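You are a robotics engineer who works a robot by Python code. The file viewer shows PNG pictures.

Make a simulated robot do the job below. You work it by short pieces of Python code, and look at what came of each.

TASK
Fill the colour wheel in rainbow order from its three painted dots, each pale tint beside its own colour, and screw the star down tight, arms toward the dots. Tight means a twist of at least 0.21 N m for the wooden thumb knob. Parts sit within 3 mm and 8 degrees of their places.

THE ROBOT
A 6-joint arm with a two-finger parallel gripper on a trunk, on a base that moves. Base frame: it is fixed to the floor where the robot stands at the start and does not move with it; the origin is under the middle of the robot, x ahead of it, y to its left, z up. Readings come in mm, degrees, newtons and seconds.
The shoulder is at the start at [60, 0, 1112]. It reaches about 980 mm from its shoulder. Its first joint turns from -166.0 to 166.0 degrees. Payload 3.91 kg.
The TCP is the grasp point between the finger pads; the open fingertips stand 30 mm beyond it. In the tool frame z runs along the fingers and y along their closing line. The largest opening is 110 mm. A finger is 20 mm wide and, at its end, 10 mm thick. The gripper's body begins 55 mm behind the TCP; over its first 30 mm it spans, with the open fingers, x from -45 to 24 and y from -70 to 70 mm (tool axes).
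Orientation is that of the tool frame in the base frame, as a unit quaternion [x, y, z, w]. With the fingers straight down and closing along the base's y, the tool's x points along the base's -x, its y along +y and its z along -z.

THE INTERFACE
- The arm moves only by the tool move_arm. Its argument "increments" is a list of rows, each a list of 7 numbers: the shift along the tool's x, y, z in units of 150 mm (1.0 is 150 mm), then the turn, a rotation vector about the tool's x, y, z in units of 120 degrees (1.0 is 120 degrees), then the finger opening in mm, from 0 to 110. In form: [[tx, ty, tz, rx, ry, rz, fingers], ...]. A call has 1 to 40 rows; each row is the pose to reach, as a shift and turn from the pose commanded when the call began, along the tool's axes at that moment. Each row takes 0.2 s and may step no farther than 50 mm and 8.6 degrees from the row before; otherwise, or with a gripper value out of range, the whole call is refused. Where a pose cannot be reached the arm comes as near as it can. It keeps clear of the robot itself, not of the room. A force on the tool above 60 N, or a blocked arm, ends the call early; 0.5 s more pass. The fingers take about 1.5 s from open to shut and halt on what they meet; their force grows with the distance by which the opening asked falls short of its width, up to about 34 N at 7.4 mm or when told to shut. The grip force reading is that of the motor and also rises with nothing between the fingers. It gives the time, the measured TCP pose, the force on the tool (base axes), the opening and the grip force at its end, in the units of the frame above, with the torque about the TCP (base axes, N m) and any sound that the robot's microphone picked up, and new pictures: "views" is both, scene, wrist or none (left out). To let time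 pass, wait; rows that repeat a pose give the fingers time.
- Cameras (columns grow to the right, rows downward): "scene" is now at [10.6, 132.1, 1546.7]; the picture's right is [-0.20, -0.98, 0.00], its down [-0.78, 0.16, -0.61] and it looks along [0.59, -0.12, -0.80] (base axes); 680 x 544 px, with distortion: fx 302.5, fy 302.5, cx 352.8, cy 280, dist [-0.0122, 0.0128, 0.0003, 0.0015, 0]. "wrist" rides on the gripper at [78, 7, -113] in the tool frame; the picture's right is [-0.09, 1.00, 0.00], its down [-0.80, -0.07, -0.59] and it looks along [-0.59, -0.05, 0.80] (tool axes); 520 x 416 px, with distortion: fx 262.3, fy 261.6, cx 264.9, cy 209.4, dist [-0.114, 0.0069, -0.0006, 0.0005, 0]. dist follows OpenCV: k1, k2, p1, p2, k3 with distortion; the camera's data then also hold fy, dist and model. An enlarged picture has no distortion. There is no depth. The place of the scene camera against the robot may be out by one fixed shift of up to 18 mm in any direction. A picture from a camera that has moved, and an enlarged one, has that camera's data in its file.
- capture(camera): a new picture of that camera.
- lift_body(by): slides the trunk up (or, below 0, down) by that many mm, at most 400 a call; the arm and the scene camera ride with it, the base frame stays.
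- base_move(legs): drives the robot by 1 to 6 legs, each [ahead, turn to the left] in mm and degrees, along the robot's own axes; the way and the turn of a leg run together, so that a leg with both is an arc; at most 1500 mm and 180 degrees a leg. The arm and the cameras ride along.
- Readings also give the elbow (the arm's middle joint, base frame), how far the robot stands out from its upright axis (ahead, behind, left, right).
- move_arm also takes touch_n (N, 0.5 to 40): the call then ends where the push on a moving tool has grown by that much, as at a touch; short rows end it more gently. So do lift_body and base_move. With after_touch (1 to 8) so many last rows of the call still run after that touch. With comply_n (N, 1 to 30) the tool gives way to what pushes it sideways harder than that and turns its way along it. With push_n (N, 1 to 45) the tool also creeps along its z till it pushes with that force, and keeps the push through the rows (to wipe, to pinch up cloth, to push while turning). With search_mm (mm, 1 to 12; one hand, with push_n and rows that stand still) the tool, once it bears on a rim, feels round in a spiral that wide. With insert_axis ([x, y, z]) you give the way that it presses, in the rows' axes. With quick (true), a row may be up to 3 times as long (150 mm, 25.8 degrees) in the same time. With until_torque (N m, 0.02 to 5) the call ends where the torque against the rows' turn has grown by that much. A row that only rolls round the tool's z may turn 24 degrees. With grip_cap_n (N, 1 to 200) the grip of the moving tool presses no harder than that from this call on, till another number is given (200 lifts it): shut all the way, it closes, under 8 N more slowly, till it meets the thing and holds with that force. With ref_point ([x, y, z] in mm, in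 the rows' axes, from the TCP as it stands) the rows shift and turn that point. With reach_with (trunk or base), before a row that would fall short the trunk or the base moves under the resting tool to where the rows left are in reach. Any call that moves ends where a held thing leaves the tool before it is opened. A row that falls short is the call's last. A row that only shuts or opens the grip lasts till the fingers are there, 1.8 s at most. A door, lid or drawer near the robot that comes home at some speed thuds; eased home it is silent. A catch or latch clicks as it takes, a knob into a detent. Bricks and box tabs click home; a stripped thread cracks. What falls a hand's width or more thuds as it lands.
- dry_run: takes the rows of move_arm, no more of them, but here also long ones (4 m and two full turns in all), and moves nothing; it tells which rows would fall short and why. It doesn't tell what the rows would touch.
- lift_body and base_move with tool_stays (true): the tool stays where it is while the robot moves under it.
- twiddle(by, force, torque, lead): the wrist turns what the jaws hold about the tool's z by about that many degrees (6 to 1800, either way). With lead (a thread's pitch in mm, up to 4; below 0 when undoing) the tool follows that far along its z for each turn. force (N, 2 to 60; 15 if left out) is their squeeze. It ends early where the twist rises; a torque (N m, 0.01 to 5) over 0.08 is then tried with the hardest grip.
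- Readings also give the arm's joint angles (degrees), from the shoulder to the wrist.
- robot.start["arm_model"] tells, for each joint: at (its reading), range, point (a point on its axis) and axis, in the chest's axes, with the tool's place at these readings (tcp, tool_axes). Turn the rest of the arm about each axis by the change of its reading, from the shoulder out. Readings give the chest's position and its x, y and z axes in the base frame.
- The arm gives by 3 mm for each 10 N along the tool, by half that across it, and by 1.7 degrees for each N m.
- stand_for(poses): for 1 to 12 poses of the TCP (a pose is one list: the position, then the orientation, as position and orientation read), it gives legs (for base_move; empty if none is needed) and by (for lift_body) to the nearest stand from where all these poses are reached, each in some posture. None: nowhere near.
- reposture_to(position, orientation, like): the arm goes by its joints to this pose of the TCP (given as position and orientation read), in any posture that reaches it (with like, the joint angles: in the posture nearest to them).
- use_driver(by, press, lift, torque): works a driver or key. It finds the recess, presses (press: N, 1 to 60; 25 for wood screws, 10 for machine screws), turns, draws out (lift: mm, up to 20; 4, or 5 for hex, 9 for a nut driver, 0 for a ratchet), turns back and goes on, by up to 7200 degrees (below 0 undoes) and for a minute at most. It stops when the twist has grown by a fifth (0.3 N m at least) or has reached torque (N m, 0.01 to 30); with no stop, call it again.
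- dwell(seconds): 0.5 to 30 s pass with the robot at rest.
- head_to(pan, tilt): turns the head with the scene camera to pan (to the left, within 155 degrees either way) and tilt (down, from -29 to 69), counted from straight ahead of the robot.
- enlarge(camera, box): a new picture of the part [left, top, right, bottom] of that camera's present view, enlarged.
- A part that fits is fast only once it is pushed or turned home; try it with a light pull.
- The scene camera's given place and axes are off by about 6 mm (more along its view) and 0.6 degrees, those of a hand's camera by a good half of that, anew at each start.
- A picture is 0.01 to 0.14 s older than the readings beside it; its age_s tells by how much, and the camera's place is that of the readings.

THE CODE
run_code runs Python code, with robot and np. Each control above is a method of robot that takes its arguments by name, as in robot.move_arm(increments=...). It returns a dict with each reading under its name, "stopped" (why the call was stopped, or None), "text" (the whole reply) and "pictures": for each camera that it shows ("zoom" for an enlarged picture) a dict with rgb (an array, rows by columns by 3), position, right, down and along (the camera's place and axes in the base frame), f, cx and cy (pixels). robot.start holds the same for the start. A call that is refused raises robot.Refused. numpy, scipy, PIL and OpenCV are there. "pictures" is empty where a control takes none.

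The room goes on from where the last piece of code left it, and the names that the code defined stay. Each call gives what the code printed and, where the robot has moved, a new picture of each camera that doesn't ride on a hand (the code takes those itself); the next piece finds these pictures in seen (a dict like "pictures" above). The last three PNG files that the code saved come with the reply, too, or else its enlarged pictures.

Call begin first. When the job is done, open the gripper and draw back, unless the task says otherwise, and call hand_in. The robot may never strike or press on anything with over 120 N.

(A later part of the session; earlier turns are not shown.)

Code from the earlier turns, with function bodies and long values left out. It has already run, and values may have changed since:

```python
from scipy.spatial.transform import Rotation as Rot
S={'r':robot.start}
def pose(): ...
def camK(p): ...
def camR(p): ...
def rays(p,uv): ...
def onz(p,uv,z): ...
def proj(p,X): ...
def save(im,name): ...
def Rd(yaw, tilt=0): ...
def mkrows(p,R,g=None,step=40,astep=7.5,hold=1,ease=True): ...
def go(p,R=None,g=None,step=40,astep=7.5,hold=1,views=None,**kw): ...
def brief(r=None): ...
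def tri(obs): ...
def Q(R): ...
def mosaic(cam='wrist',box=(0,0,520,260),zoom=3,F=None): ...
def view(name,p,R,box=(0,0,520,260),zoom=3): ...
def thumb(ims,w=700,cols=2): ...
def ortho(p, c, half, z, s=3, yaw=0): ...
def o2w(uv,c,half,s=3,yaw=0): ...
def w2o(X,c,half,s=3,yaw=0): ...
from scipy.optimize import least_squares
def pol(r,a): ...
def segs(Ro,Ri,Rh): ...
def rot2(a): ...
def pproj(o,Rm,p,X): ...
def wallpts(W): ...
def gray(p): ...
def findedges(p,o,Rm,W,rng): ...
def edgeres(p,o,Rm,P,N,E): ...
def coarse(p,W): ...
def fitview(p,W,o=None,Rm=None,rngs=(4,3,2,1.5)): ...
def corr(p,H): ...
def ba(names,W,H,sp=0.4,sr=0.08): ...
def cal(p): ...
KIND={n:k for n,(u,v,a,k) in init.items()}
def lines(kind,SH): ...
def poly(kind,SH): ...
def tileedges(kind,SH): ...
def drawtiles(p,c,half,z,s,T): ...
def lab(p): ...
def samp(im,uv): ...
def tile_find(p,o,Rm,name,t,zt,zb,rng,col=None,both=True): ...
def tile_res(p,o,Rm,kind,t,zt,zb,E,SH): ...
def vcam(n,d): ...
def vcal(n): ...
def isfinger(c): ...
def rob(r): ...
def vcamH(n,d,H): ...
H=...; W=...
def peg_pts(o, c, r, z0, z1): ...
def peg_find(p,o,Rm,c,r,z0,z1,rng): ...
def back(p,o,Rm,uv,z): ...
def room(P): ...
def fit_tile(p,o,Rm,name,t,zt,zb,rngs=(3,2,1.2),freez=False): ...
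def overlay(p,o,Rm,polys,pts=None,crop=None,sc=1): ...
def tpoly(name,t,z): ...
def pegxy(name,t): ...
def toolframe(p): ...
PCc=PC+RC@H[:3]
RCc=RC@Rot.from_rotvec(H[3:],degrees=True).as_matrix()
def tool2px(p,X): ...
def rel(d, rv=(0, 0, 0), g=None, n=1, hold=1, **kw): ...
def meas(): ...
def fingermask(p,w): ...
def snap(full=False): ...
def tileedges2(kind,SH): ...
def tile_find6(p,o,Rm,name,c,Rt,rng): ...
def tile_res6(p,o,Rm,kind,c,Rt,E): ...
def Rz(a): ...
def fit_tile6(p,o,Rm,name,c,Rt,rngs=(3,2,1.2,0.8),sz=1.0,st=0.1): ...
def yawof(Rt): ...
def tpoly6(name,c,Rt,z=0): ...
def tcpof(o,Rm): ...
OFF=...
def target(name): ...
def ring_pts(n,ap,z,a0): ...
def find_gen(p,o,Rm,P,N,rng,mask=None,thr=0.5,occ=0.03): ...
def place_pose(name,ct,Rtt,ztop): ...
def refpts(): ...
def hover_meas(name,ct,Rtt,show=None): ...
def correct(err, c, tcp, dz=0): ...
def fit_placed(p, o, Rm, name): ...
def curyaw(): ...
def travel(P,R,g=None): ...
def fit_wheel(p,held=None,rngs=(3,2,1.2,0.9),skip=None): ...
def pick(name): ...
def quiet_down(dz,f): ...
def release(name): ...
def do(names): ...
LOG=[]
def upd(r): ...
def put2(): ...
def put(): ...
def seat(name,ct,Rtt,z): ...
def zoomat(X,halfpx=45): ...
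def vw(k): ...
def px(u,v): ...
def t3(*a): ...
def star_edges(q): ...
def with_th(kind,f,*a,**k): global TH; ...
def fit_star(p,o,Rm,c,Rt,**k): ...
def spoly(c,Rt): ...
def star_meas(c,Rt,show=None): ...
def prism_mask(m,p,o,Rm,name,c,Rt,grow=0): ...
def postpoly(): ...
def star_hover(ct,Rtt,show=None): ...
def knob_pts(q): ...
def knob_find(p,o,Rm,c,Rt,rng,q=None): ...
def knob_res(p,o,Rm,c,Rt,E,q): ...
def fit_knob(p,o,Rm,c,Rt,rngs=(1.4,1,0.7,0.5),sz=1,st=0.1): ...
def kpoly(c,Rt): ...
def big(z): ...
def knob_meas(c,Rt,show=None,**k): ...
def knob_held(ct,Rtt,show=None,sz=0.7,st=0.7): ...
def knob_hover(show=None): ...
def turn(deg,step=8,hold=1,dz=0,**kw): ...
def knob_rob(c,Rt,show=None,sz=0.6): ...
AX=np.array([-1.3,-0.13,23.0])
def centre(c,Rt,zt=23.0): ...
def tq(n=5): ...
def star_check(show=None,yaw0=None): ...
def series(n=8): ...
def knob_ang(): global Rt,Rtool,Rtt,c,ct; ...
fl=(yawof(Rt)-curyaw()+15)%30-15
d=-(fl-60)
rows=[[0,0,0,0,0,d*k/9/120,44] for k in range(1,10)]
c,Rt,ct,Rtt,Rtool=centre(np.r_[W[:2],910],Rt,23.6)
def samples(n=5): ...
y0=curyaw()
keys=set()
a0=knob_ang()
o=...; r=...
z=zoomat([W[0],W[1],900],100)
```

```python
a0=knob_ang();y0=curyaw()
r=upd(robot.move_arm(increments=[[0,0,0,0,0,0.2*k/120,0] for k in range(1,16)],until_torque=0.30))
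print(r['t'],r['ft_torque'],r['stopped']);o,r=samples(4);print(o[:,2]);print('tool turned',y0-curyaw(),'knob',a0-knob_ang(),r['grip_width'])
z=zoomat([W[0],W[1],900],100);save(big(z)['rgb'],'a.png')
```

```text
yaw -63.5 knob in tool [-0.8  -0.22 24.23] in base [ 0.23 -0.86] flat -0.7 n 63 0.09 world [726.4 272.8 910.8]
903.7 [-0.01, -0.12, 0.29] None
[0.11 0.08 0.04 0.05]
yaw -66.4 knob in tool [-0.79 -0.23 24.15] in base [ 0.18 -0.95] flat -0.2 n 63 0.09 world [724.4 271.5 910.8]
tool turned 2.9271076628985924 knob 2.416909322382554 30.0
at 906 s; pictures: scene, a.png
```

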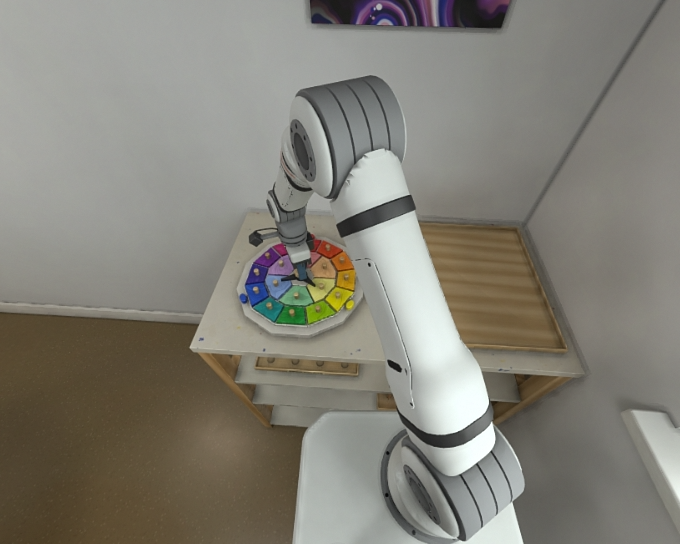

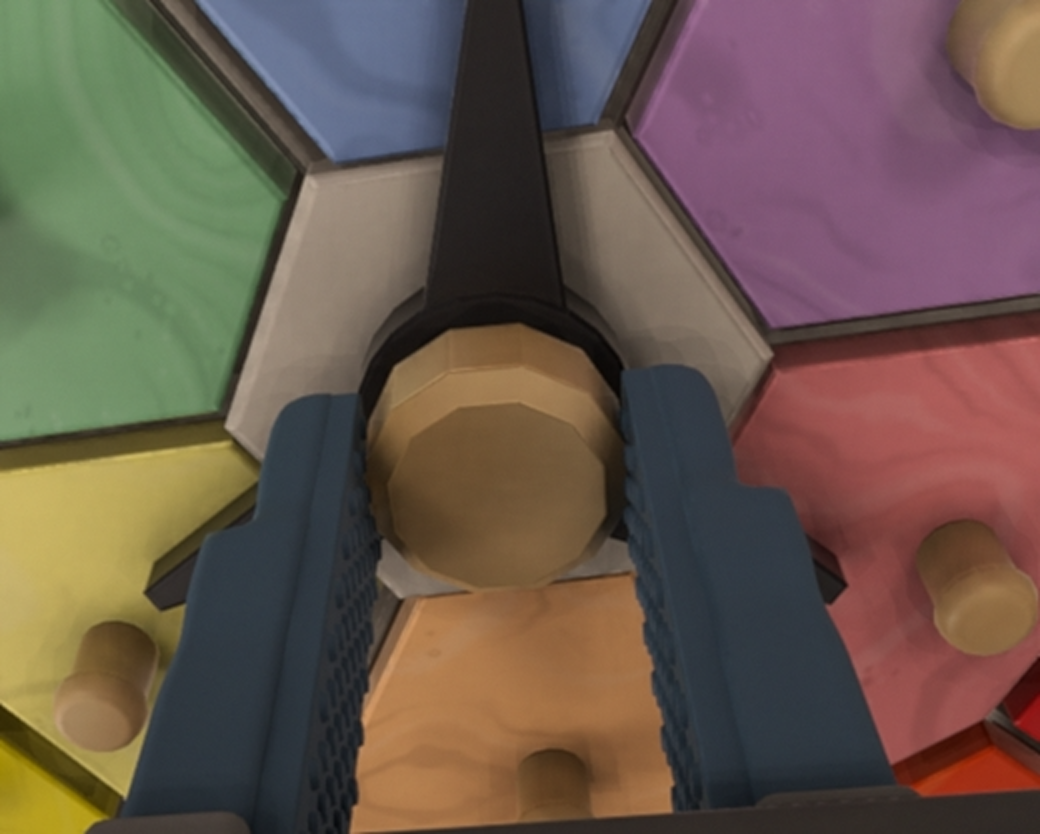

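```python
a0=yawof(Rt);y0=curyaw()
r=upd(robot.move_arm(increments=[[0,0,0,0,0,0.6*k/120,0] for k in range(1,7)],until_torque=0.34))
print(r['t'],r['ft_torque'],r['stopped']);o,r=samples(4);print(o[:,2]);print('tool turned',y0-curyaw(),'knob',a0-knob_ang(),r['grip_width'])
```

```text
908.2 [-0.01, 0.04, 0.22] None
[0.13 0.11 0.09 0.08]
yaw -70.2 knob in tool [-0.92 -0.22 24.33] in base [ 0.22 -0.93] flat 0.0 n 64 0.09 world [725.7 272.4 910.8]
tool turned 3.7812731519400558 knob 3.571036073776275 30.0
at 910 s; pictures: scene, 1997_zoom.png
```

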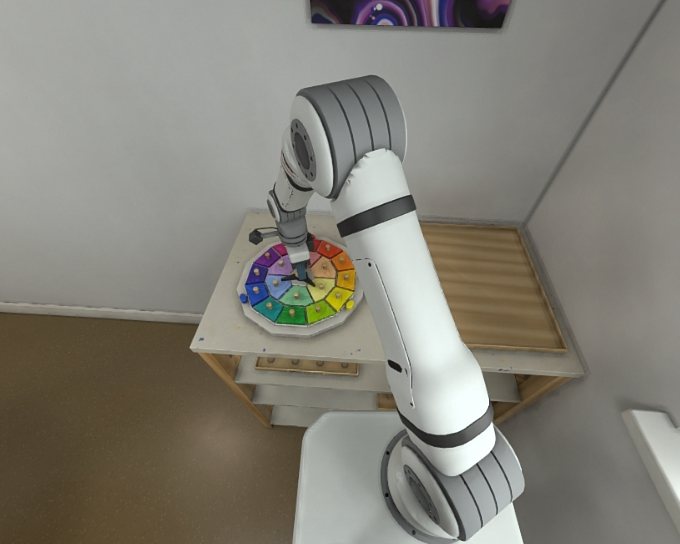

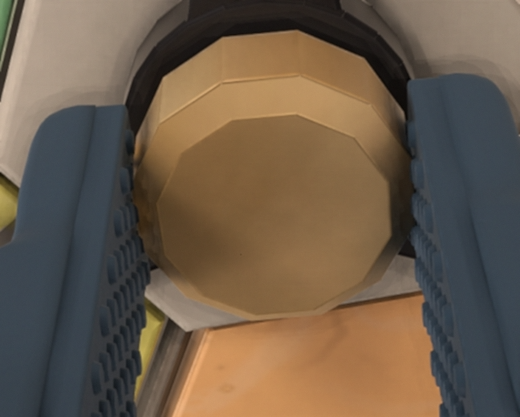

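```python
o,r=samples(6);print('base',o[:,2].mean())
a0=yawof(Rt);y0=curyaw()
r=upd(robot.move_arm(increments=[[0,0,0,0,0,0.6*k/120,0] for k in range(1,34)],until_torque=0.28))
print(r['text']);o,r=samples(4);print(o[:,2]);print('tool turned',y0-curyaw())
Rt=Rz(curyaw());print('knob',(a0-knob_ang())%30,r['grip_width'])
```

```text
base 0.08
t: 924.8
position: [725.5, 274.3, 934.3]
orientation: [0.685, 0.728, 0.0, 0.0]
contact_force: [0.3, 0.0, 1.4]
ft_torque: [-0.01, 0.0, -0.04]
grip_width: 30.6
gripper_force: 34.1
joint angles: [-29.9, 39.4, 0.0, 100.4, -0.1, 40.1, 116.4]
elbow: [492.4, 142.4, 1397.6]
joints allow a turn about the tool's z of: [50.0, -290.0]
trunk travel left (down, up): [-537.0, 73.0]
robot x, y, heading: [188.2, 0.5, 0.2]
stands out: [597.0, 260.0, 377.0, 263.0]
chest position: [188.5, -0.4, 1113.3]
chest axes: [[1.0, -0.0001, -0.0001], [0.0001, 1.0, 0.0], [0.0001, 0.0, 1.0]]
head pan, tilt: [0.0, 52.0]
stopped in row 29: the torque grew by the amount asked; the commanded pose is now the measured one
[-0.02  0.01  0.02  0.  ]
tool turned 16.14260179627344
yaw -86.4 knob in tool [ 0.36 -0.3  20.45] in base [-0.28  0.35] flat 4.8 n 64 0.12 world [725.7 275.1 913.4]
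knob 11.388256299269244 30.6
at 927 s; pictures: scene, 2011_zoom.png
```

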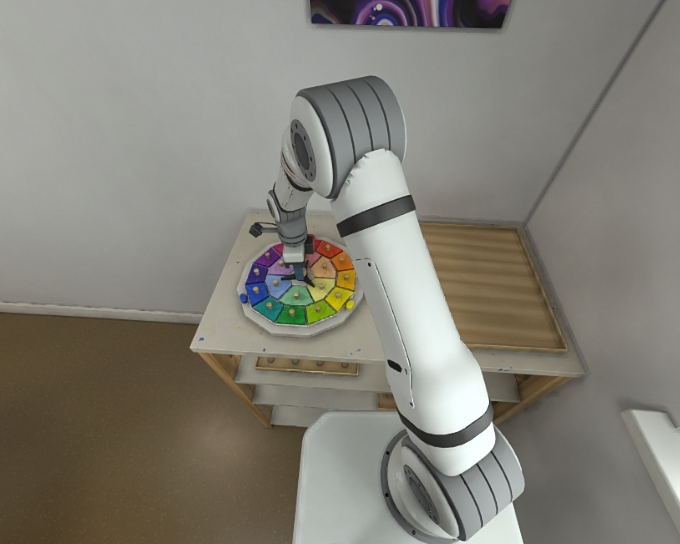

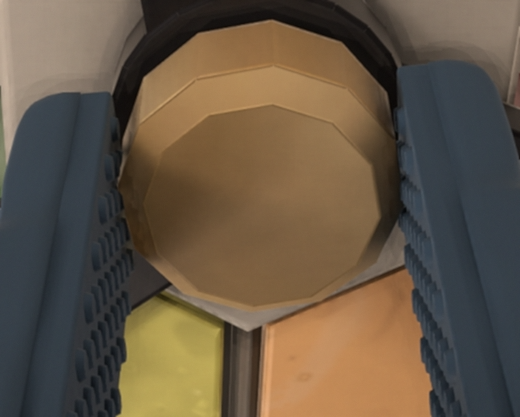

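```python
rel([0,0,0],g=50,hold=1)
rel([0,0,45],n=3,hold=1,g=110)
go([770,272,975],Rd(-3.6,0),hold=3)
cs,Rs,ck,Rk=star_check('a.png')
FIN={}
for nm,P,R in (('f0',[740,274,1075],Rd(-3.6,12)),('f1',[715,274,1060],Rd(86,8)),('f2',[715,274,1060],Rd(-93,8))):
    travel(P,R);rel([0,0,0],hold=2)
    p=snap(True);o,Rm=corr(p,H)
    m=p['mask'].copy();prism_mask(m,p,o,Rm,'star',np.r_[W[:2],897.5],Rz(W[3]-4.9));prism_mask(m,p,o,Rm,'knob',np.r_[W[:2],914],np.eye(3));q=dict(p);q['mask']=m
    o,Rm,E,res,x,sd=fit_wheel(q);print(nm,len(E),x.round(2));FIN[nm]=(q,o,Rm)
for k in OFF:
    tg=target(k);c0=np.r_[tg[:2],886.3]
    mk=lambda x:(c0+x[:3],Rot.from_rotvec(np.r_[x[3:5],tg[2]*0],degrees=True).as_matrix()@Rz(tg[2]+x[5]))
    x=np.zeros(6)
    for rng in (2,1.2,0.8):
        Es={}
        for nm,(q,o,Rm) in FIN.items():
            e=tile_find6(q,o,Rm,k,*mk(x),rng);e=e[e[:,3]>0]
            if len(e): Es[nm]=e
        x=least_squares(lambda x:np.concatenate([rob(tile_res6(*FIN[nm],KIND[k],*mk(x),e)/0.15) for nm,e in Es.items()]+[x/np.array([3,3,3,1,1,3])]),x).x
    print(f'{k:12s} dxy={x[:2].round(1)} dz={x[2]:.1f} tilt={x[3:5].round(1)} turn={x[5]:.1f} n={sum(len(e) for e in Es.values())}')
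q,o,Rm=FIN['f0'];q=dict(q);q['position']=o;q['right'],q['down'],q['along']=Rm.T
save(ortho(q,W[:2],185,887,2.7),'b.png')
```

```text
wheel dx [-0.13  1.53 -0.1   0.07 -0.08  0.13] star off [ 0.77 -0.32] z 895.5 angle -10.92 n 61
knob [726.74 274.   909.62] flat angle 8.82 n 53
f0 41 [-0.24  1.31 -1.26  0.03  0.03  0.17]
f1 47 [ 0.17  0.24 -1.22 -0.11  0.08  0.01]
f2 49 [ 1.65  0.51 -1.09  0.1  -0.06  0.11]
red          dxy=[-0.2 -0.6] dz=0.7 tilt=[-0.1  0. ] turn=-0.3 n=95
redorange    dxy=[ 0.8 -0.3] dz=0.7 tilt=[-0.1  0.2] turn=-0.3 n=88
orange       dxy=[-0.3 -0.6] dz=0.6 tilt=[-0.1  0.2] turn=0.0 n=90
amber        dxy=[-0.4  1. ] dz=3.9 tilt=[ 0.1 -0. ] turn=-0.0 n=50
yellow       dxy=[ 0.1 -0.5] dz=1.0 tilt=[-0.  -0.2] turn=0.3 n=100
yellowgreen  dxy=[-0.6  0. ] dz=0.8 tilt=[-0.3  0.1] turn=-0.1 n=94
green        dxy=[0.3 0.8] dz=1.0 tilt=[ 0.1 -0.3] turn=-0.0 n=90
teal         dxy=[-0.6 -0. ] dz=0.8 tilt=[-0.6 -0.2] turn=0.0 n=85
blue         dxy=[0.8 1. ] dz=1.1 tilt=[-0.4 -0.2] turn=0.1 n=105
indigo       dxy=[-0.2 -0.2] dz=0.8 tilt=[-0.3 -0.3] turn=-0.1 n=57
purple       dxy=[-0.2 -0.2] dz=0.8 tilt=[-0.2  0.2] turn=0.3 n=68
magenta      dxy=[0.3 0.4] dz=0.7 tilt=[ 0.  -0.5] turn=-0.2 n=91
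pink         dxy=[0.9 0.5] dz=0.3 tilt=[ 0.3 -0.3] turn=-0.0 n=114
peach        dxy=[0.2 0.3] dz=-0.4 tilt=[-1.5 -0.3] turn=-0.4 n=122
paleyellow   dxy=[-0.7  0. ] dz=0.3 tilt=[-1.  -0.1] turn=0.0 n=153
palegreen    dxy=[-0.7 -0.7] dz=0.2 tilt=[-0.  -0.2] turn=0.1 n=158
paleblue     dxy=[0.7 0.6] dz=0.1 tilt=[0.7 0.2] turn=0.2 n=153
lavender     dxy=[0.1 1.1] dz=0.1 tilt=[ 0.7 -0.3] turn=0.2 n=122
at 946 s; pictures: scene, a.png, b.png
```

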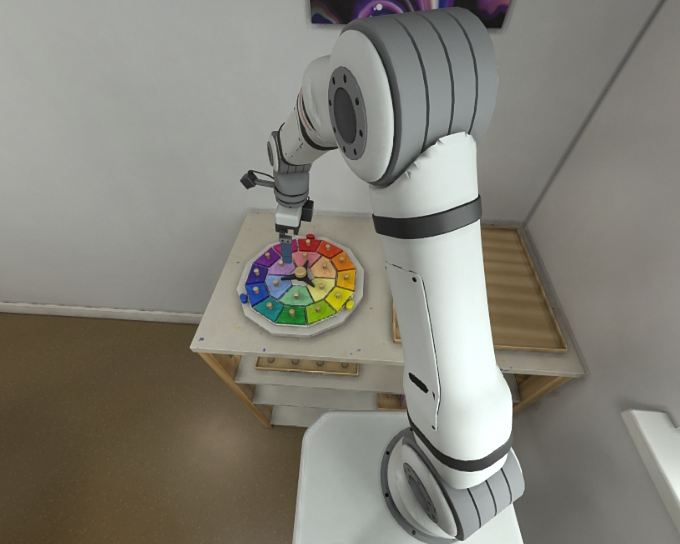

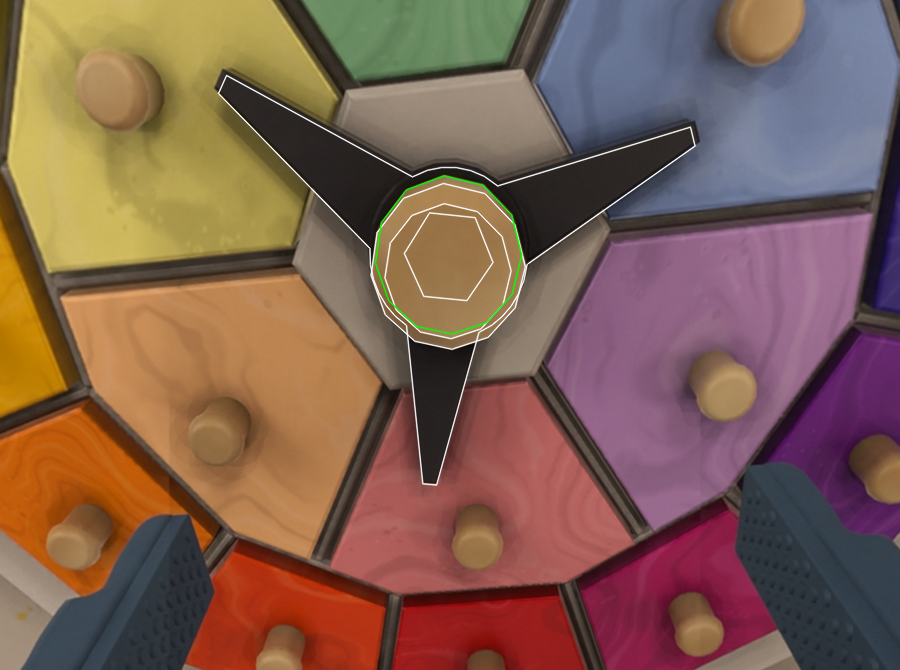

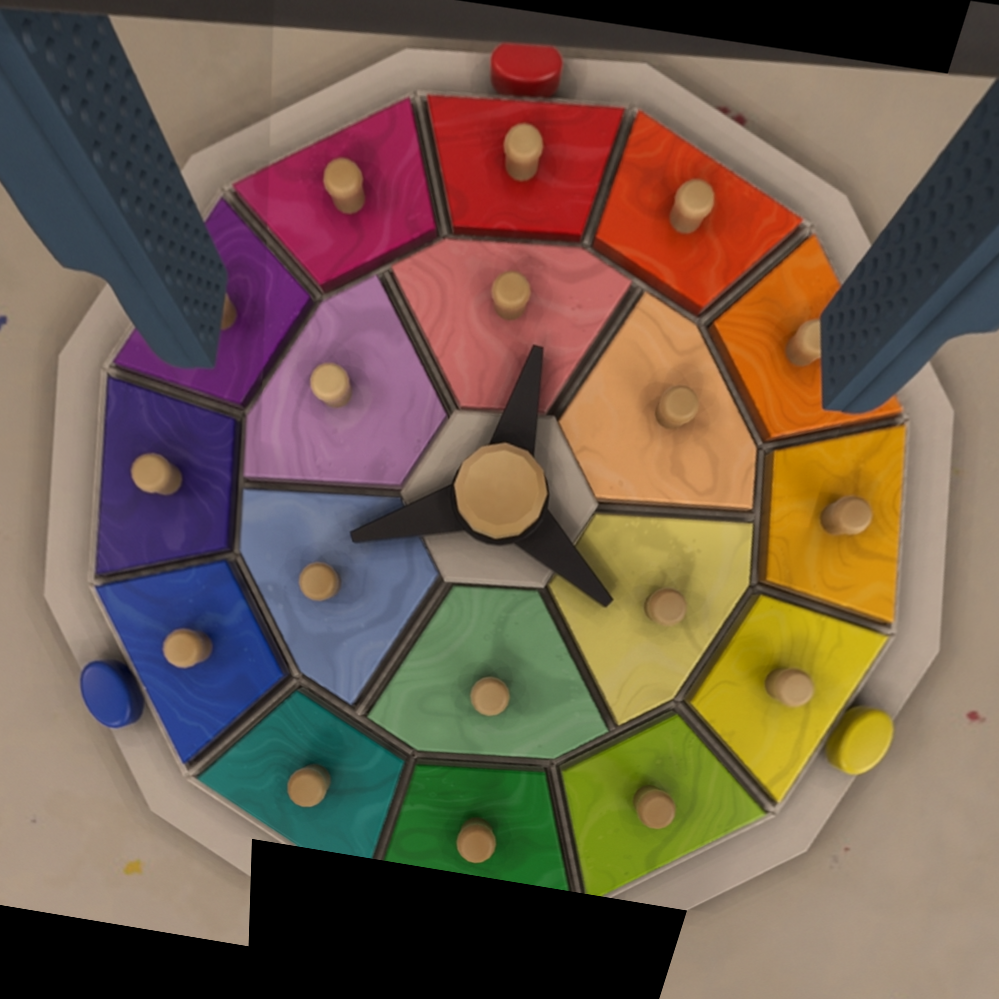

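```python
go(np.r_[W[:2],985],Rd(-81.2),g=44)
go(np.r_[W[:2],950],Rd(-81.2),g=44,hold=2);brief()
c=np.r_[W[:2],910];Rt=Rz(-81.2)
c,Rt,ct,Rtt,Rtool=knob_rob(c,Rt)
r=rel(Rtool@(ct-np.r_[AX[:2],27]),n=3,hold=2,touch_n=5)
c,Rt,ct,Rtt,Rtool=centre(c,Rt,23.8)
r=rel([0,0,0],g=0,hold=2,grip_cap_n=200);brief()
for i in range(9):
    r=upd(robot.move_arm(increments=[[0,0,-0.028*k/10/150,0,0,-1.0*k/120,0] for k in range(1,11)],until_torque=0.5))
    t1=r['ft_torque'][2];st=r['stopped'];o,r=samples(2)
    f=[fit_knob(zoomat(c,48),PCc,RCc,ct,Rz(0)@Rtt,rngs=(1.2,0.8,0.5),sz=0.3)][0]
    print(i,'yaw',round(curyaw(),1),'Tz',t1,o[:,2],'w',r['grip_width'],'slip',Rot.from_matrix(f[1]@Rtt.T).as_rotvec(degrees=True)[2].round(1),st)
    if st: break
```

```text
t 947.6 pos [725.9 275.8 948.8] rpy [ -0.06   0.25 -81.24] F [0.8, -0.1, -0.1] T [-0.03, 0.0, 0.01] w 44.4 gf 0.0 J [-29.8, 37.9, 0.0, 100.1, 0.3, 41.9, 110.8] stop None
yaw -81.2 knob in tool [-1.97 -0.62 39.56] in base [-0.42 -1.98] flat 0.3 n 78 0.09 world [725.3 272.3 909.7]
yaw -81.2 knob in tool [-1.71 -1.07 26.27] in base [-0.81 -1.78] flat 0.1 n 81 0.09 world [725.6 272.6 909.3]
yaw -81.2 knob in tool [-0.78 -1.01 24.02] in base [-0.91 -0.86] flat 0.2 n 81 0.09 world [726.1 272.  910.6]
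yaw -81.2 knob in tool [-1.97 -0.43 23.68] in base [-0.17 -1.97] flat 0.3 n 81 0.07 world [726.6 272.1 910.9]
yaw -81.2 knob in tool [-1.99 -0.41 23.76] in base [-0.14 -1.99] flat 0.5 n 81 0.08 world [726.6 272.1 910.8]
yaw -81.2 knob in tool [-1.18  0.49 23.44] in base [ 0.62 -1.02] flat 0.2 n 81 0.08 world [724.8 273.1 910. ]
t 952.8 pos [725.2 273.8 933. ] rpy [  0.09   0.07 -81.08] F [2.0, 2.4, 0.1] T [0.01, 0.17, 0.05] w 29.8 gf 33.3 J [-29.8, 39.4, 0.0, 100.5, 0.3, 40.0, 110.7] stop None
0 yaw -71.4 Tz -0.32 [-0.12 -0.04] w 29.6 slip 6.8 None
1 yaw -61.3 Tz -0.25 [-0.13 -0.04] w 29.6 slip 7.9 None
2 yaw -51.5 Tz -0.3 [-0.1  -0.05] w 29.6 slip 8.3 None
3 yaw -41.2 Tz -0.2 [-0.12 -0.01] w 29.6 slip 8.2 None
4 yaw -31.4 Tz -0.2 [-0.18 -0.05] w 29.6 slip 7.9 None
5 yaw -21.3 Tz -0.16 [-0.01 -0.02] w 29.4 slip 7.9 None
6 yaw -11.3 Tz -0.14 [-0.08 -0.05] w 29.4 slip 7.9 None
7 yaw -1.3 Tz -0.1 [-0.07  0.02] w 29.4 slip 7.5 None
8 yaw 8.7 Tz -0.11 [-0.02 -0.03] w 29.4 slip 7.5 None
at 985 s; pictures: scene, 2102_zoom.png, 2107_zoom.png, 2112_zoom.png
```

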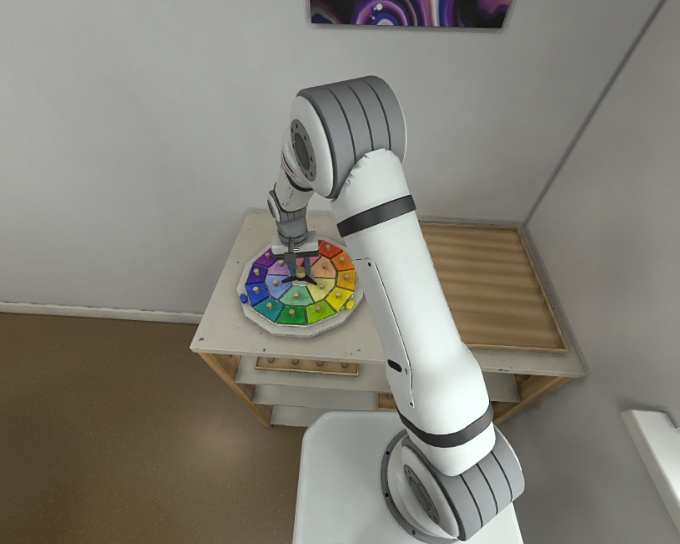

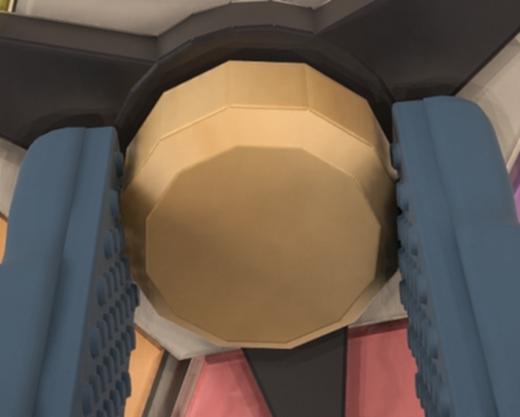

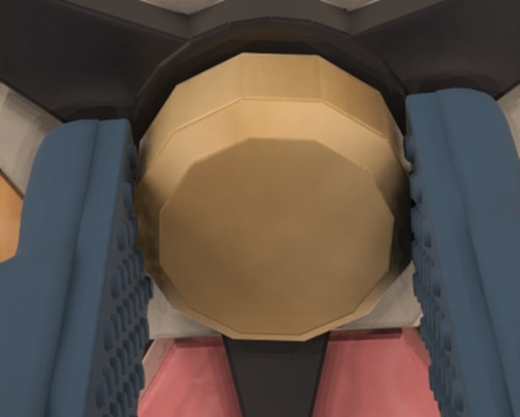

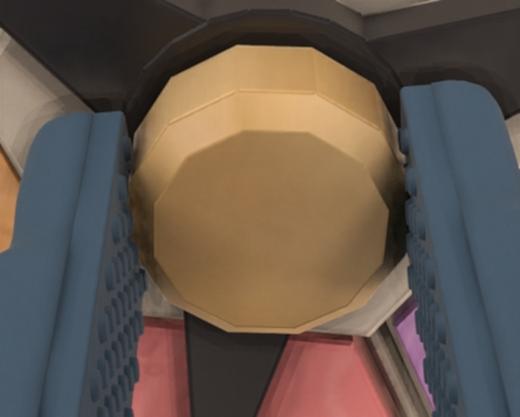

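```python
for i in range(3):
    r=upd(robot.move_arm(increments=[[0,0,-0.056*k/10/150,0,0,-2.0*k/120,0] for k in range(1,11)],until_torque=0.3))
    print('yaw',round(curyaw(),1),'Tz',r['ft_torque'][2],r['stopped'])
Rt=Rz(curyaw()-7.5);c,Rt,ct,Rtt,Rtool=knob_rob(c,Rt);KA=yawof(Rt);print('knob abs',KA)
rel([0,0,0],g=50,hold=1)
rel([0,0,45],n=3,hold=1,g=100)
go([770,272,975],Rd(-3.6,0),hold=3)
def star_check(show=None,angs=(0,-3,-6,-9,-12,3,6,9,12)):
    p=snap(True);o,Rm=corr(p,H)
    m=p['mask'].copy()
    for a in (-9,0,9): prism_mask(m,p,o,Rm,'star',np.r_[W[:2],897.5],Rz(W[3]+a))
    q=dict(p);q['mask']=m
    o,Rm,E,res,x,sd=fit_wheel(q)
    m=p['mask'].copy();prism_mask(m,p,o,Rm,'knob',np.r_[W[:2],914],np.eye(3));q=dict(p);q['mask']=m
    best=None
    for a in angs:
        f=fit_star(q,o,Rm,np.r_[W[:2],896.5],Rz(W[3]+a),rngs=(2,1.2,0.7),sz=0.7,st=0.3);n=(np.abs(f[3])<0.2).sum()
        if best is None or n>best[0]:best=(n,f)
    cs,Rs,Es,rs=best[1]
    print('wheel dx',x.round(2),'star off',(cs[:2]-W[:2]).round(2),'z',cs[2].round(1),'angle',round(yawof(Rs)-W[3],2),'n',best[0])
    bk=None
    for a in range(0,30,6):
        f=fit_knob(p,o,Rm,np.r_[W[:2],910],Rz(a),rngs=(1.6,1,0.6),sz=0.8);n=(np.abs(f[3])<0.2).sum()
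        if bk is None or n>bk[0]:bk=(n,f)
    ck,Rk=bk[1][:2];print('knob',ck.round(2),'flat angle',round(yawof(Rk)%30,2),'n',bk[0])
    if show: save(overlay(p,o,Rm,spoly(cs,Rs)+kpoly(ck,Rk),crop=(p['cx']-450,p['cy']-620,p['cx']+450,p['cy']+50)),show)
    return cs,Rs,ck,Rk
cs,Rs,ck,Rk=star_check('a.png')
```

```text
yaw 28.4 Tz -0.06 None
yaw 48.8 Tz -0.04 None
yaw 68.4 Tz -0.04 None
yaw 68.4 knob in tool [-0.91 -0.19 22.79] in base [0.45 0.82] flat -7.3 n 62 0.09 world [726.6 275.1 911.1]
knob abs 61.12049460600996
wheel dx [-1.72  0.55 -1.23  0.07  0.06 -0.02] star off [ 0.8  -0.23] z 895.5 angle 0.1 n 65
knob [726.69 274.12 909.91] flat angle 0.82 n 56
at 997 s; pictures: scene, a.png
```

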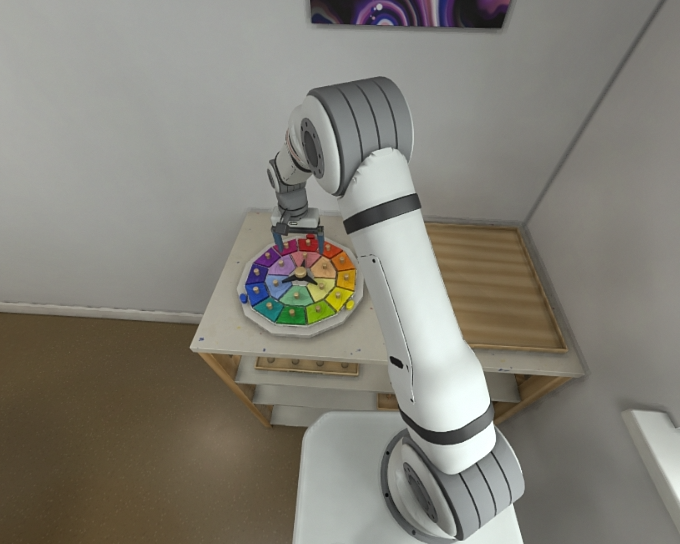

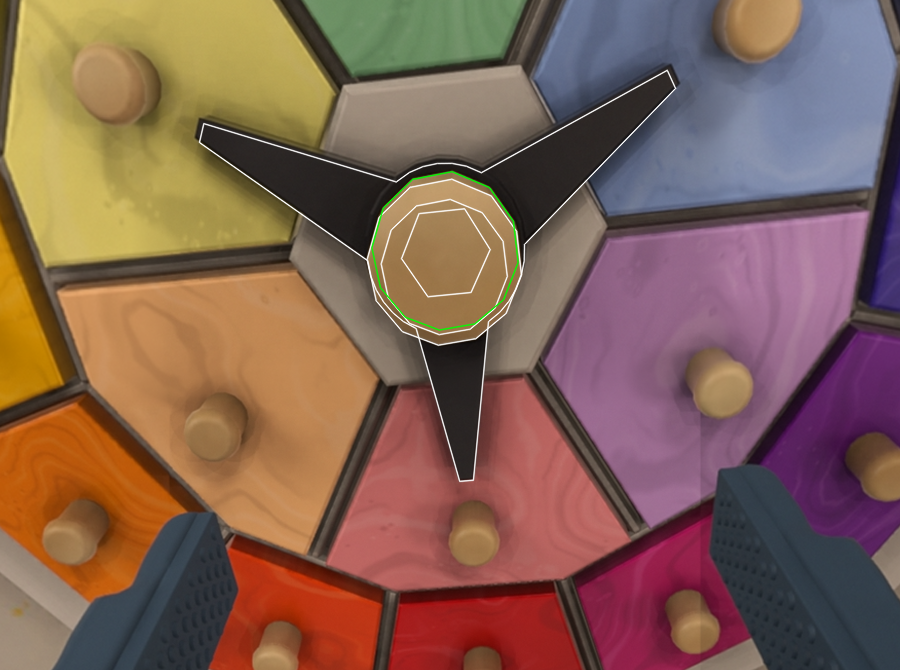

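```python
def wpos(r_,y_): return W[:2]+rot2(W[3])@[r_,y_]
def star_now():
    p=snap(True);o,Rm=corr(p,H)
    m=p['mask'].copy()
    for a in (-9,0,9): prism_mask(m,p,o,Rm,'star',np.r_[W[:2],897.5],Rz(W[3]+a))
    q=dict(p);q['mask']=m
    o,Rm,E,res,x,sd=fit_wheel(q)
    m=p['mask'].copy();prism_mask(m,p,o,Rm,'knob',np.r_[W[:2],914],np.eye(3));q=dict(p);q['mask']=m
    best=None
    for a in range(-12,13,3):
        f=fit_star(q,o,Rm,np.r_[W[:2],896.5],Rz(W[3]+a),rngs=(2,1.2,0.7),sz=0.7,st=0.3);n=(np.abs(f[3])<0.2).sum()
        if best is None or n>best[0]:best=(n,f)
    cs,Rs=best[1][:2];tcp=tcpof(o,Rm)[0];a=yawof(Rs)-W[3]
    print('star angle',round(a,2),'n',best[0],'tcp in wheel',(rot2(-W[3])@(tcp[:2]-W[:2])).round(2),tcp[2].round(1))
    S['im']=overlay(p,o,Rm,spoly(cs,Rs),crop=(p['cx']-450,p['cy']-620,p['cx']+450,p['cy']+50))
    return a,tcp
go(np.r_[wpos(44,-21),960],Rd(-3.6),g=1,hold=8);brief()
go(np.r_[wpos(44,-21),938],Rd(-3.6),hold=2)
a,tcp=star_now()
r=rel(np.r_[wpos(44,-20.5)-tcp[:2],924.3-tcp[2]],n=4,hold=1,touch_n=4);brief()
a,tcp=star_now()
for i in range(8):
    if a>6.3: break
    step=min(4.0,max(0.6,np.radians(7-a)*34*0.8)) if i else 4.5
    r=rel(np.r_[pol(step,W[3]+90),0],n=3,hold=1,touch_n=4);print(step,r['contact_force'])
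    a,tcp=star_now()
    if r['stopped']: break
save(S['im'],'a.png')
```

```text
t 998.5 pos [770.  251.9 960.8] rpy [ 0.11  0.12 -3.32] F [0.4, 0.4, -0.1] T [0.04, -0.03, 0.02] w 0.0 gf 27.0 J [-25.6, 40.0, 0.0, 93.8, 0.3, 46.3, 28.8] stop None
star angle -0.05 n 49 tcp in wheel [ 42.19 -21.35] 938.0
t 1000.8 pos [769.9 248.9 922.8] rpy [ 0.12 -0.23 -3.9 ] F [0.4, 0.1, -0.1] T [-0.01, -0.03, 0.02] w 0.0 gf 26.7 J [-25.6, 43.3, 0.0, 94.5, 0.0, 42.0, 29.5] stop None
star angle 0.26 n 35 tcp in wheel [ 45.1 -21.2] 924.0
4.5 [0.0, 0.7, 0.0]
star angle -0.02 n 38 tcp in wheel [ 44.96 -17.05] 925.0
3.3320961345354543 [-0.4, -0.2, 0.9]
star angle 0.09 n 40 tcp in wheel [ 45.37 -14.14] 924.4
3.278498470380977 [1.4, 0.6, -0.1]
star angle 5.98 n 51 tcp in wheel [ 45.57 -10.13] 924.2
0.6 [-0.3, -0.2, -0.1]
star angle 6.0 n 51 tcp in wheel [ 45.56 -10.14] 924.3
0.6 [1.1, -0.2, 0.9]
star angle 7.24 n 51 tcp in wheel [45.74 -9.07] 924.1
at 1006 s; pictures: scene, a.png
```

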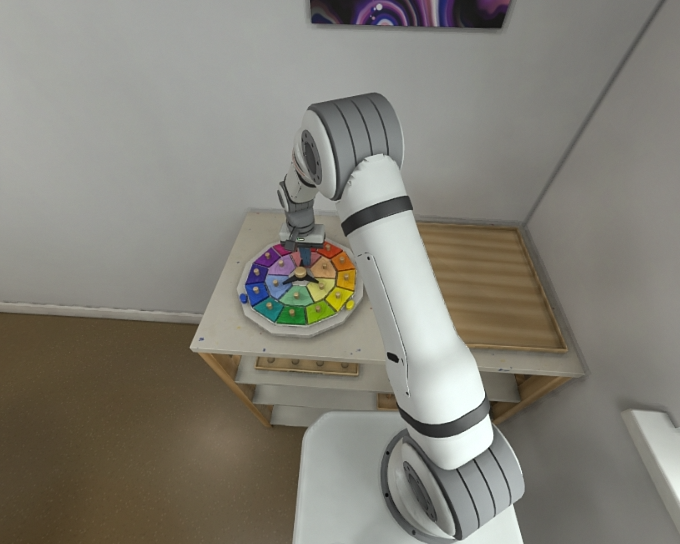

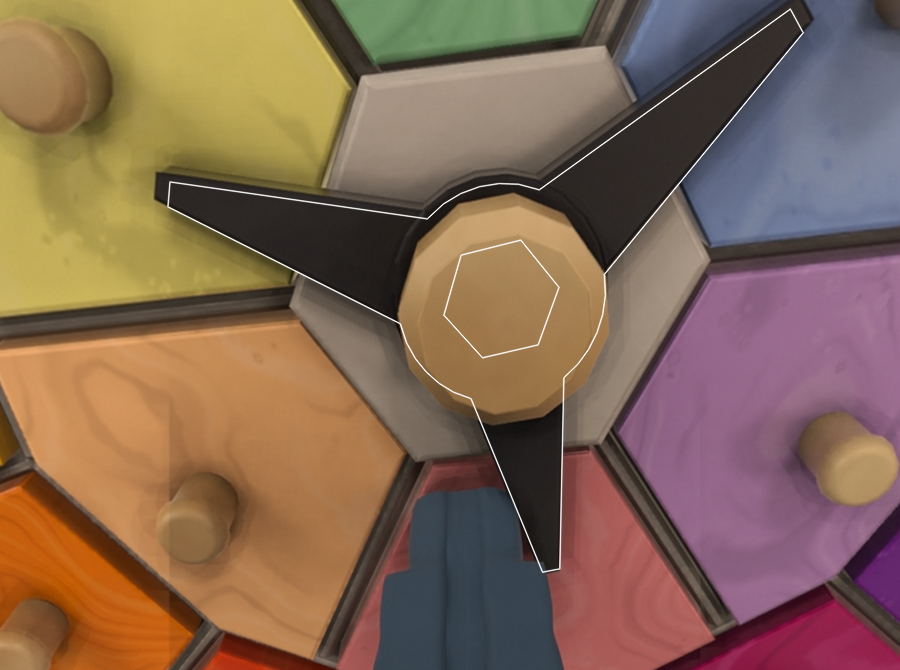

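```python
rel(np.r_[pol(-5,W[3]+90),0],n=2,hold=0)
rel([0,0,35],n=3,hold=0)
go(np.r_[W[:2],958],Rd(60.8),g=44,hold=5);brief()
c=np.r_[W[:2],910];Rt=Rz(60.8)
c,Rt,ct,Rtt,Rtool=knob_rob(c,Rt)
r=rel(Rtool@(ct-np.r_[AX[:2],27]),n=4,hold=2,touch_n=5)
c,Rt,ct,Rtt,Rtool=centre(c,Rt,23.8)
r=rel([0,0,0],g=0,hold=2,grip_cap_n=200);brief()
KA=yawof(Rt)
def stage(deg,step,ut):
    global Rt,KA
    n=int(round(deg/step))
    r=upd(robot.move_arm(increments=[[0,0,deg/360*k/n/150,0,0,deg*k/n/120,0] for k in range(1,n+1)],until_torque=ut))
    print('>> yaw',round(curyaw(),1),'Tz',r['ft_torque'][2],'F',r['contact_force'],'w',r['grip_width'],r['stopped'])
    z=zoomat(np.r_[W[:2],910],48);o,Rm=corr(z,H);tcp,Rtool=tcpof(o,Rm);bk=None
    for a in (0,5,10,15):
        f=fit_knob(z,o,Rm,tcp+Rtool@ct,Rz(curyaw()+a),rngs=(1.4,1,0.6),sz=0.3);n_=(np.abs(f[3])<0.2).sum()
        if bk is None or n_>bk[0]:bk=(n_,f)
    KA=yawof(bk[1][1]);print('   knob abs',round(KA,1),bk[0])
    star_now();return r
for deg,step in ((40,2),(30,1.5),(25,1)):
    r=stage(deg,step,0.33)
    if r['stopped']: break
save(S['im'],'a.png')
```

```text
t 1010.9 pos [727.  274.2 957.2] rpy [-0.35  0.07 60.67] F [-0.1, 0.1, -0.5] T [-0.01, 0.02, 0.01] w 43.8 gf 0.0 J [-30.0, 37.2, 0.0, 99.9, -0.4, 42.9, -30.4] stop None
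yaw 60.7 knob in tool [-0.76  0.51 47.19] in base [0.1  0.69] flat -0.2 n 73 0.1 world [726.3 275.1 910.6]
yaw 60.7 knob in tool [-0.75 -0.07 27.93] in base [0.55 0.53] flat 0.2 n 79 0.1 world [727.4 274.9 910.3]
yaw 60.7 knob in tool [-0.68 -0.01 24.1 ] in base [0.42 0.49] flat 0.1 n 80 0.09 world [725.6 273.9 911.4]
yaw 60.7 knob in tool [-1.84 -0.26 23.89] in base [1.2  1.37] flat 0.3 n 80 0.09 world [726.4 274.8 910.6]
yaw 60.7 knob in tool [-0.92 -0.7  23.63] in base [1.13 0.39] flat 0.1 n 80 0.07 world [725.7 275.  911.1]
yaw 60.7 knob in tool [-1.08  0.75 23.21] in base [-0.02  1.21] flat 0.4 n 79 0.06 world [726.5 275.3 910.8]
t 1016.3 pos [725.8 274.2 934.6] rpy [-0.26  0.02 60.67] F [-2.6, 0.5, 1.2] T [0.0, 0.0, 0.03] w 29.9 gf 33.9 J [-30.0, 39.4, 0.0, 100.3, -0.4, 40.3, -30.4] stop None
>> yaw 21.0 Tz 0.06 F [-1.6, 2.5, 0.8] w 29.9 None
   knob abs 21.2 59
star angle 6.45 n 60 tcp in wheel [-0.78 -0.07] 934.2
>> yaw -8.8 Tz 0.17 F [-3.3, 3.1, 0.1] w 29.9 None
   knob abs -9.0 59
star angle 5.51 n 59 tcp in wheel [-0.67  0.44] 934.2
>> yaw -33.7 Tz 0.18 F [-4.1, 3.3, 1.1] w 29.9 None
   knob abs -33.7 53
star angle 3.75 n 42 tcp in wheel [-0.45  0.25] 934.2
at 1030 s; pictures: scene, a.png
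```

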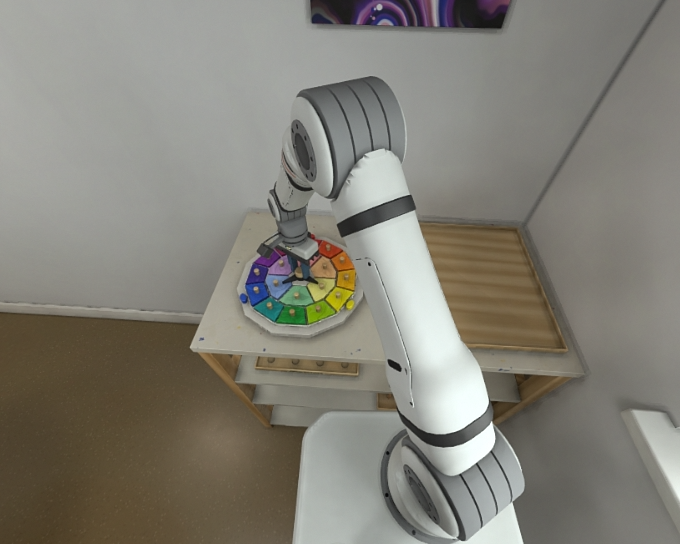

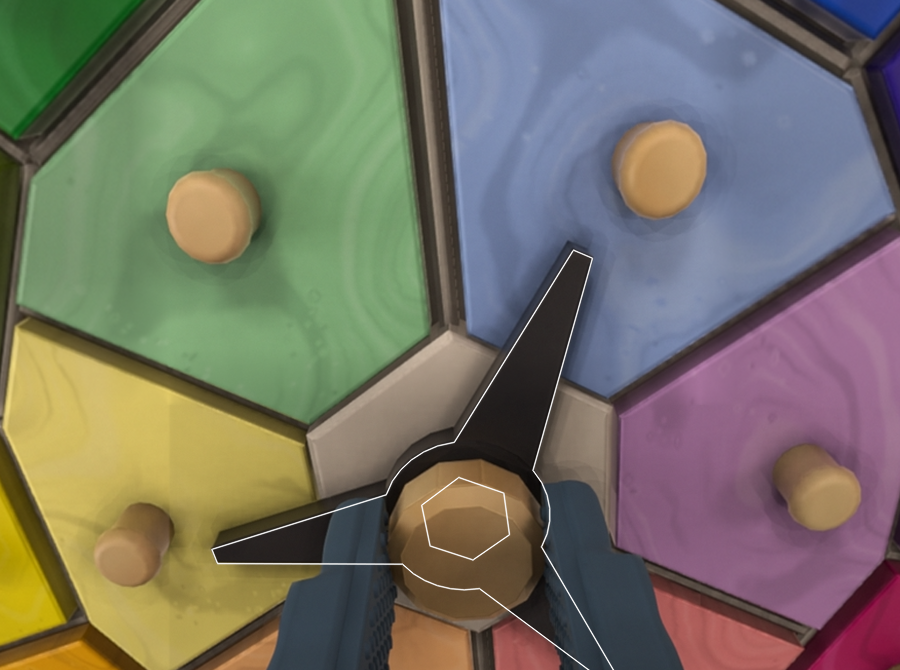

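```python
F=np.array(upd(robot.dwell(seconds=1))['mean force']);print(F)
rel(np.r_[F[:2]*0.16,0],hold=1);print(upd(robot.dwell(seconds=1))['mean force'])
for deg,step in ((16,1),(12,1),(8,0.8),(6,0.6)):
    r=stage(deg,step,0.36)
    if r['stopped'] or KA<-74: break
save(S['im'],'a.png')
```

```text
[-3.2   2.57  0.69]
[-0.43, -0.12, 0.77]
>> yaw -49.6 Tz 0.23 F [-1.4, -0.2, 1.5] w 29.9 None
   knob abs -49.0 56
star angle 1.46 n 25 tcp in wheel [-0.69  0.29] 934.2
>> yaw -61.2 Tz 0.3 F [0.1, -0.2, 0.8] w 29.9 None
   knob abs -61.4 59
star angle 0.75 n 28 tcp in wheel [-0.44  0.34] 934.2
>> yaw -69.5 Tz 0.33 F [-0.8, -0.8, 0.8] w 29.9 None
   knob abs -68.7 60
star angle -0.19 n 27 tcp in wheel [-0.47  0.45] 934.1
>> yaw -75.5 Tz 0.34 F [-0.4, 0.2, 1.5] w 29.9 None
   knob abs -74.5 60
star angle -0.3 n 23 tcp in wheel [-0.01  0.55] 934.0
at 1045 s; pictures: scene, a.png
```

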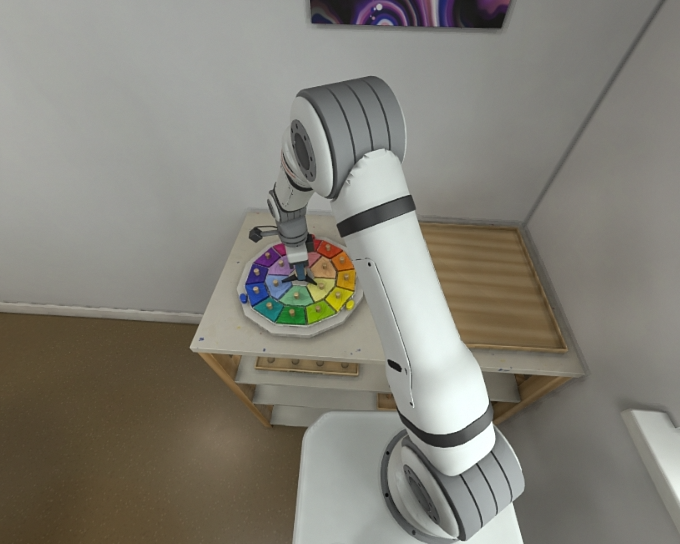

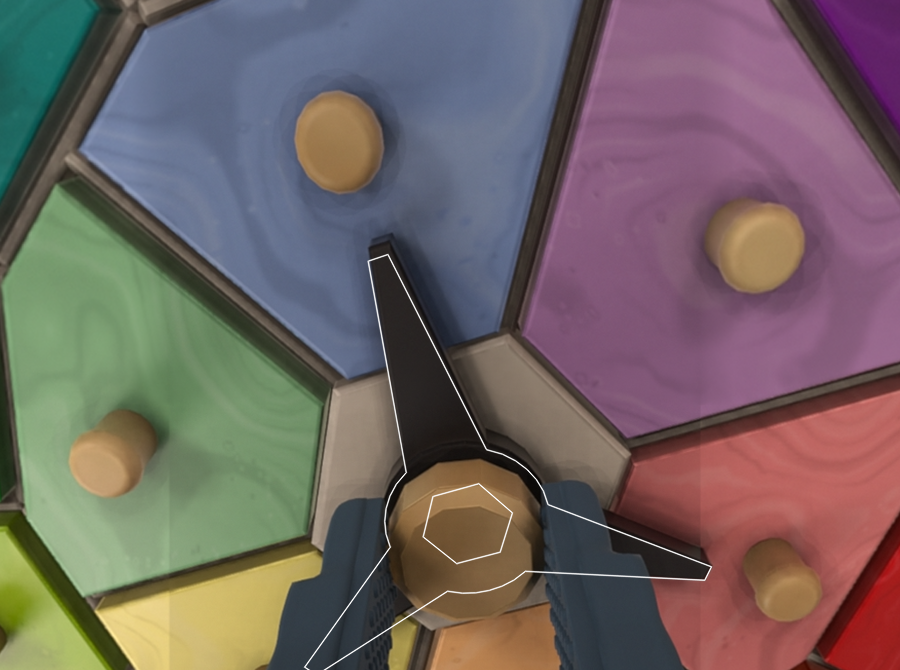

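```python
rel([0,0,0],g=50,hold=1)
rel([0,0,45],n=3,hold=1,g=110)
go([770,272,975],Rd(-3.6,0),hold=3)
cs,Rs,ck,Rk=star_check()
upd(robot.dwell(seconds=10))
cs,Rs,ck,Rk=star_check('a.png')
tg=target('amber')
go([tg[0]-25,tg[1],965],Rd(-3.6,-18),astep=5,hold=3);brief()
z=zoomat([tg[0],tg[1]+5,886],110);save(big(z)['rgb'],'b.png')
go([tg[0],tg[1],985],Rd(-3.6,0),astep=5,hold=1)
go([tg[0],tg[1]-20,970],Rd(86,-15),astep=6,hold=3);brief()
z=zoomat([tg[0],tg[1],886],130);save(big(z)['rgb'],'c.png')
```

```text
wheel dx [-0.37  0.13 -0.87  0.03  0.01  0.09] star off [ 0.65 -0.35] z 895.4 angle -1.21 n 63
knob [726.66 273.95 909.65] flat angle 14.22 n 55
wheel dx [-0.4   0.21 -0.84  0.03  0.01  0.09] star off [ 0.69 -0.34] z 895.3 angle -1.21 n 60
knob [726.7  273.97 909.57] flat angle 14.58 n 54
t 1061.6 pos [693.5 150.4 966. ] rpy [  0.21 -18.07  -3.52] F [0.3, 0.7, -0.1] T [0.0, 0.02, 0.02] w 110.3 gf 0.1 J [-21.9, 23.7, 0.0, 126.6, -30.1, 15.0, 53.4] stop None
t 1067.4 pos [717.9 129.9 969.9] rpy [ -0.02 -15.05  85.83] F [-1.5, -0.1, 0.2] T [-0.02, 0.02, 0.03] w 110.3 gf 0.1 J [-9.5, 28.6, 0.0, 115.4, 25.9, 35.3, -97.6] stop None
at 1067 s; pictures: scene, a.png, b.png, c.png
```

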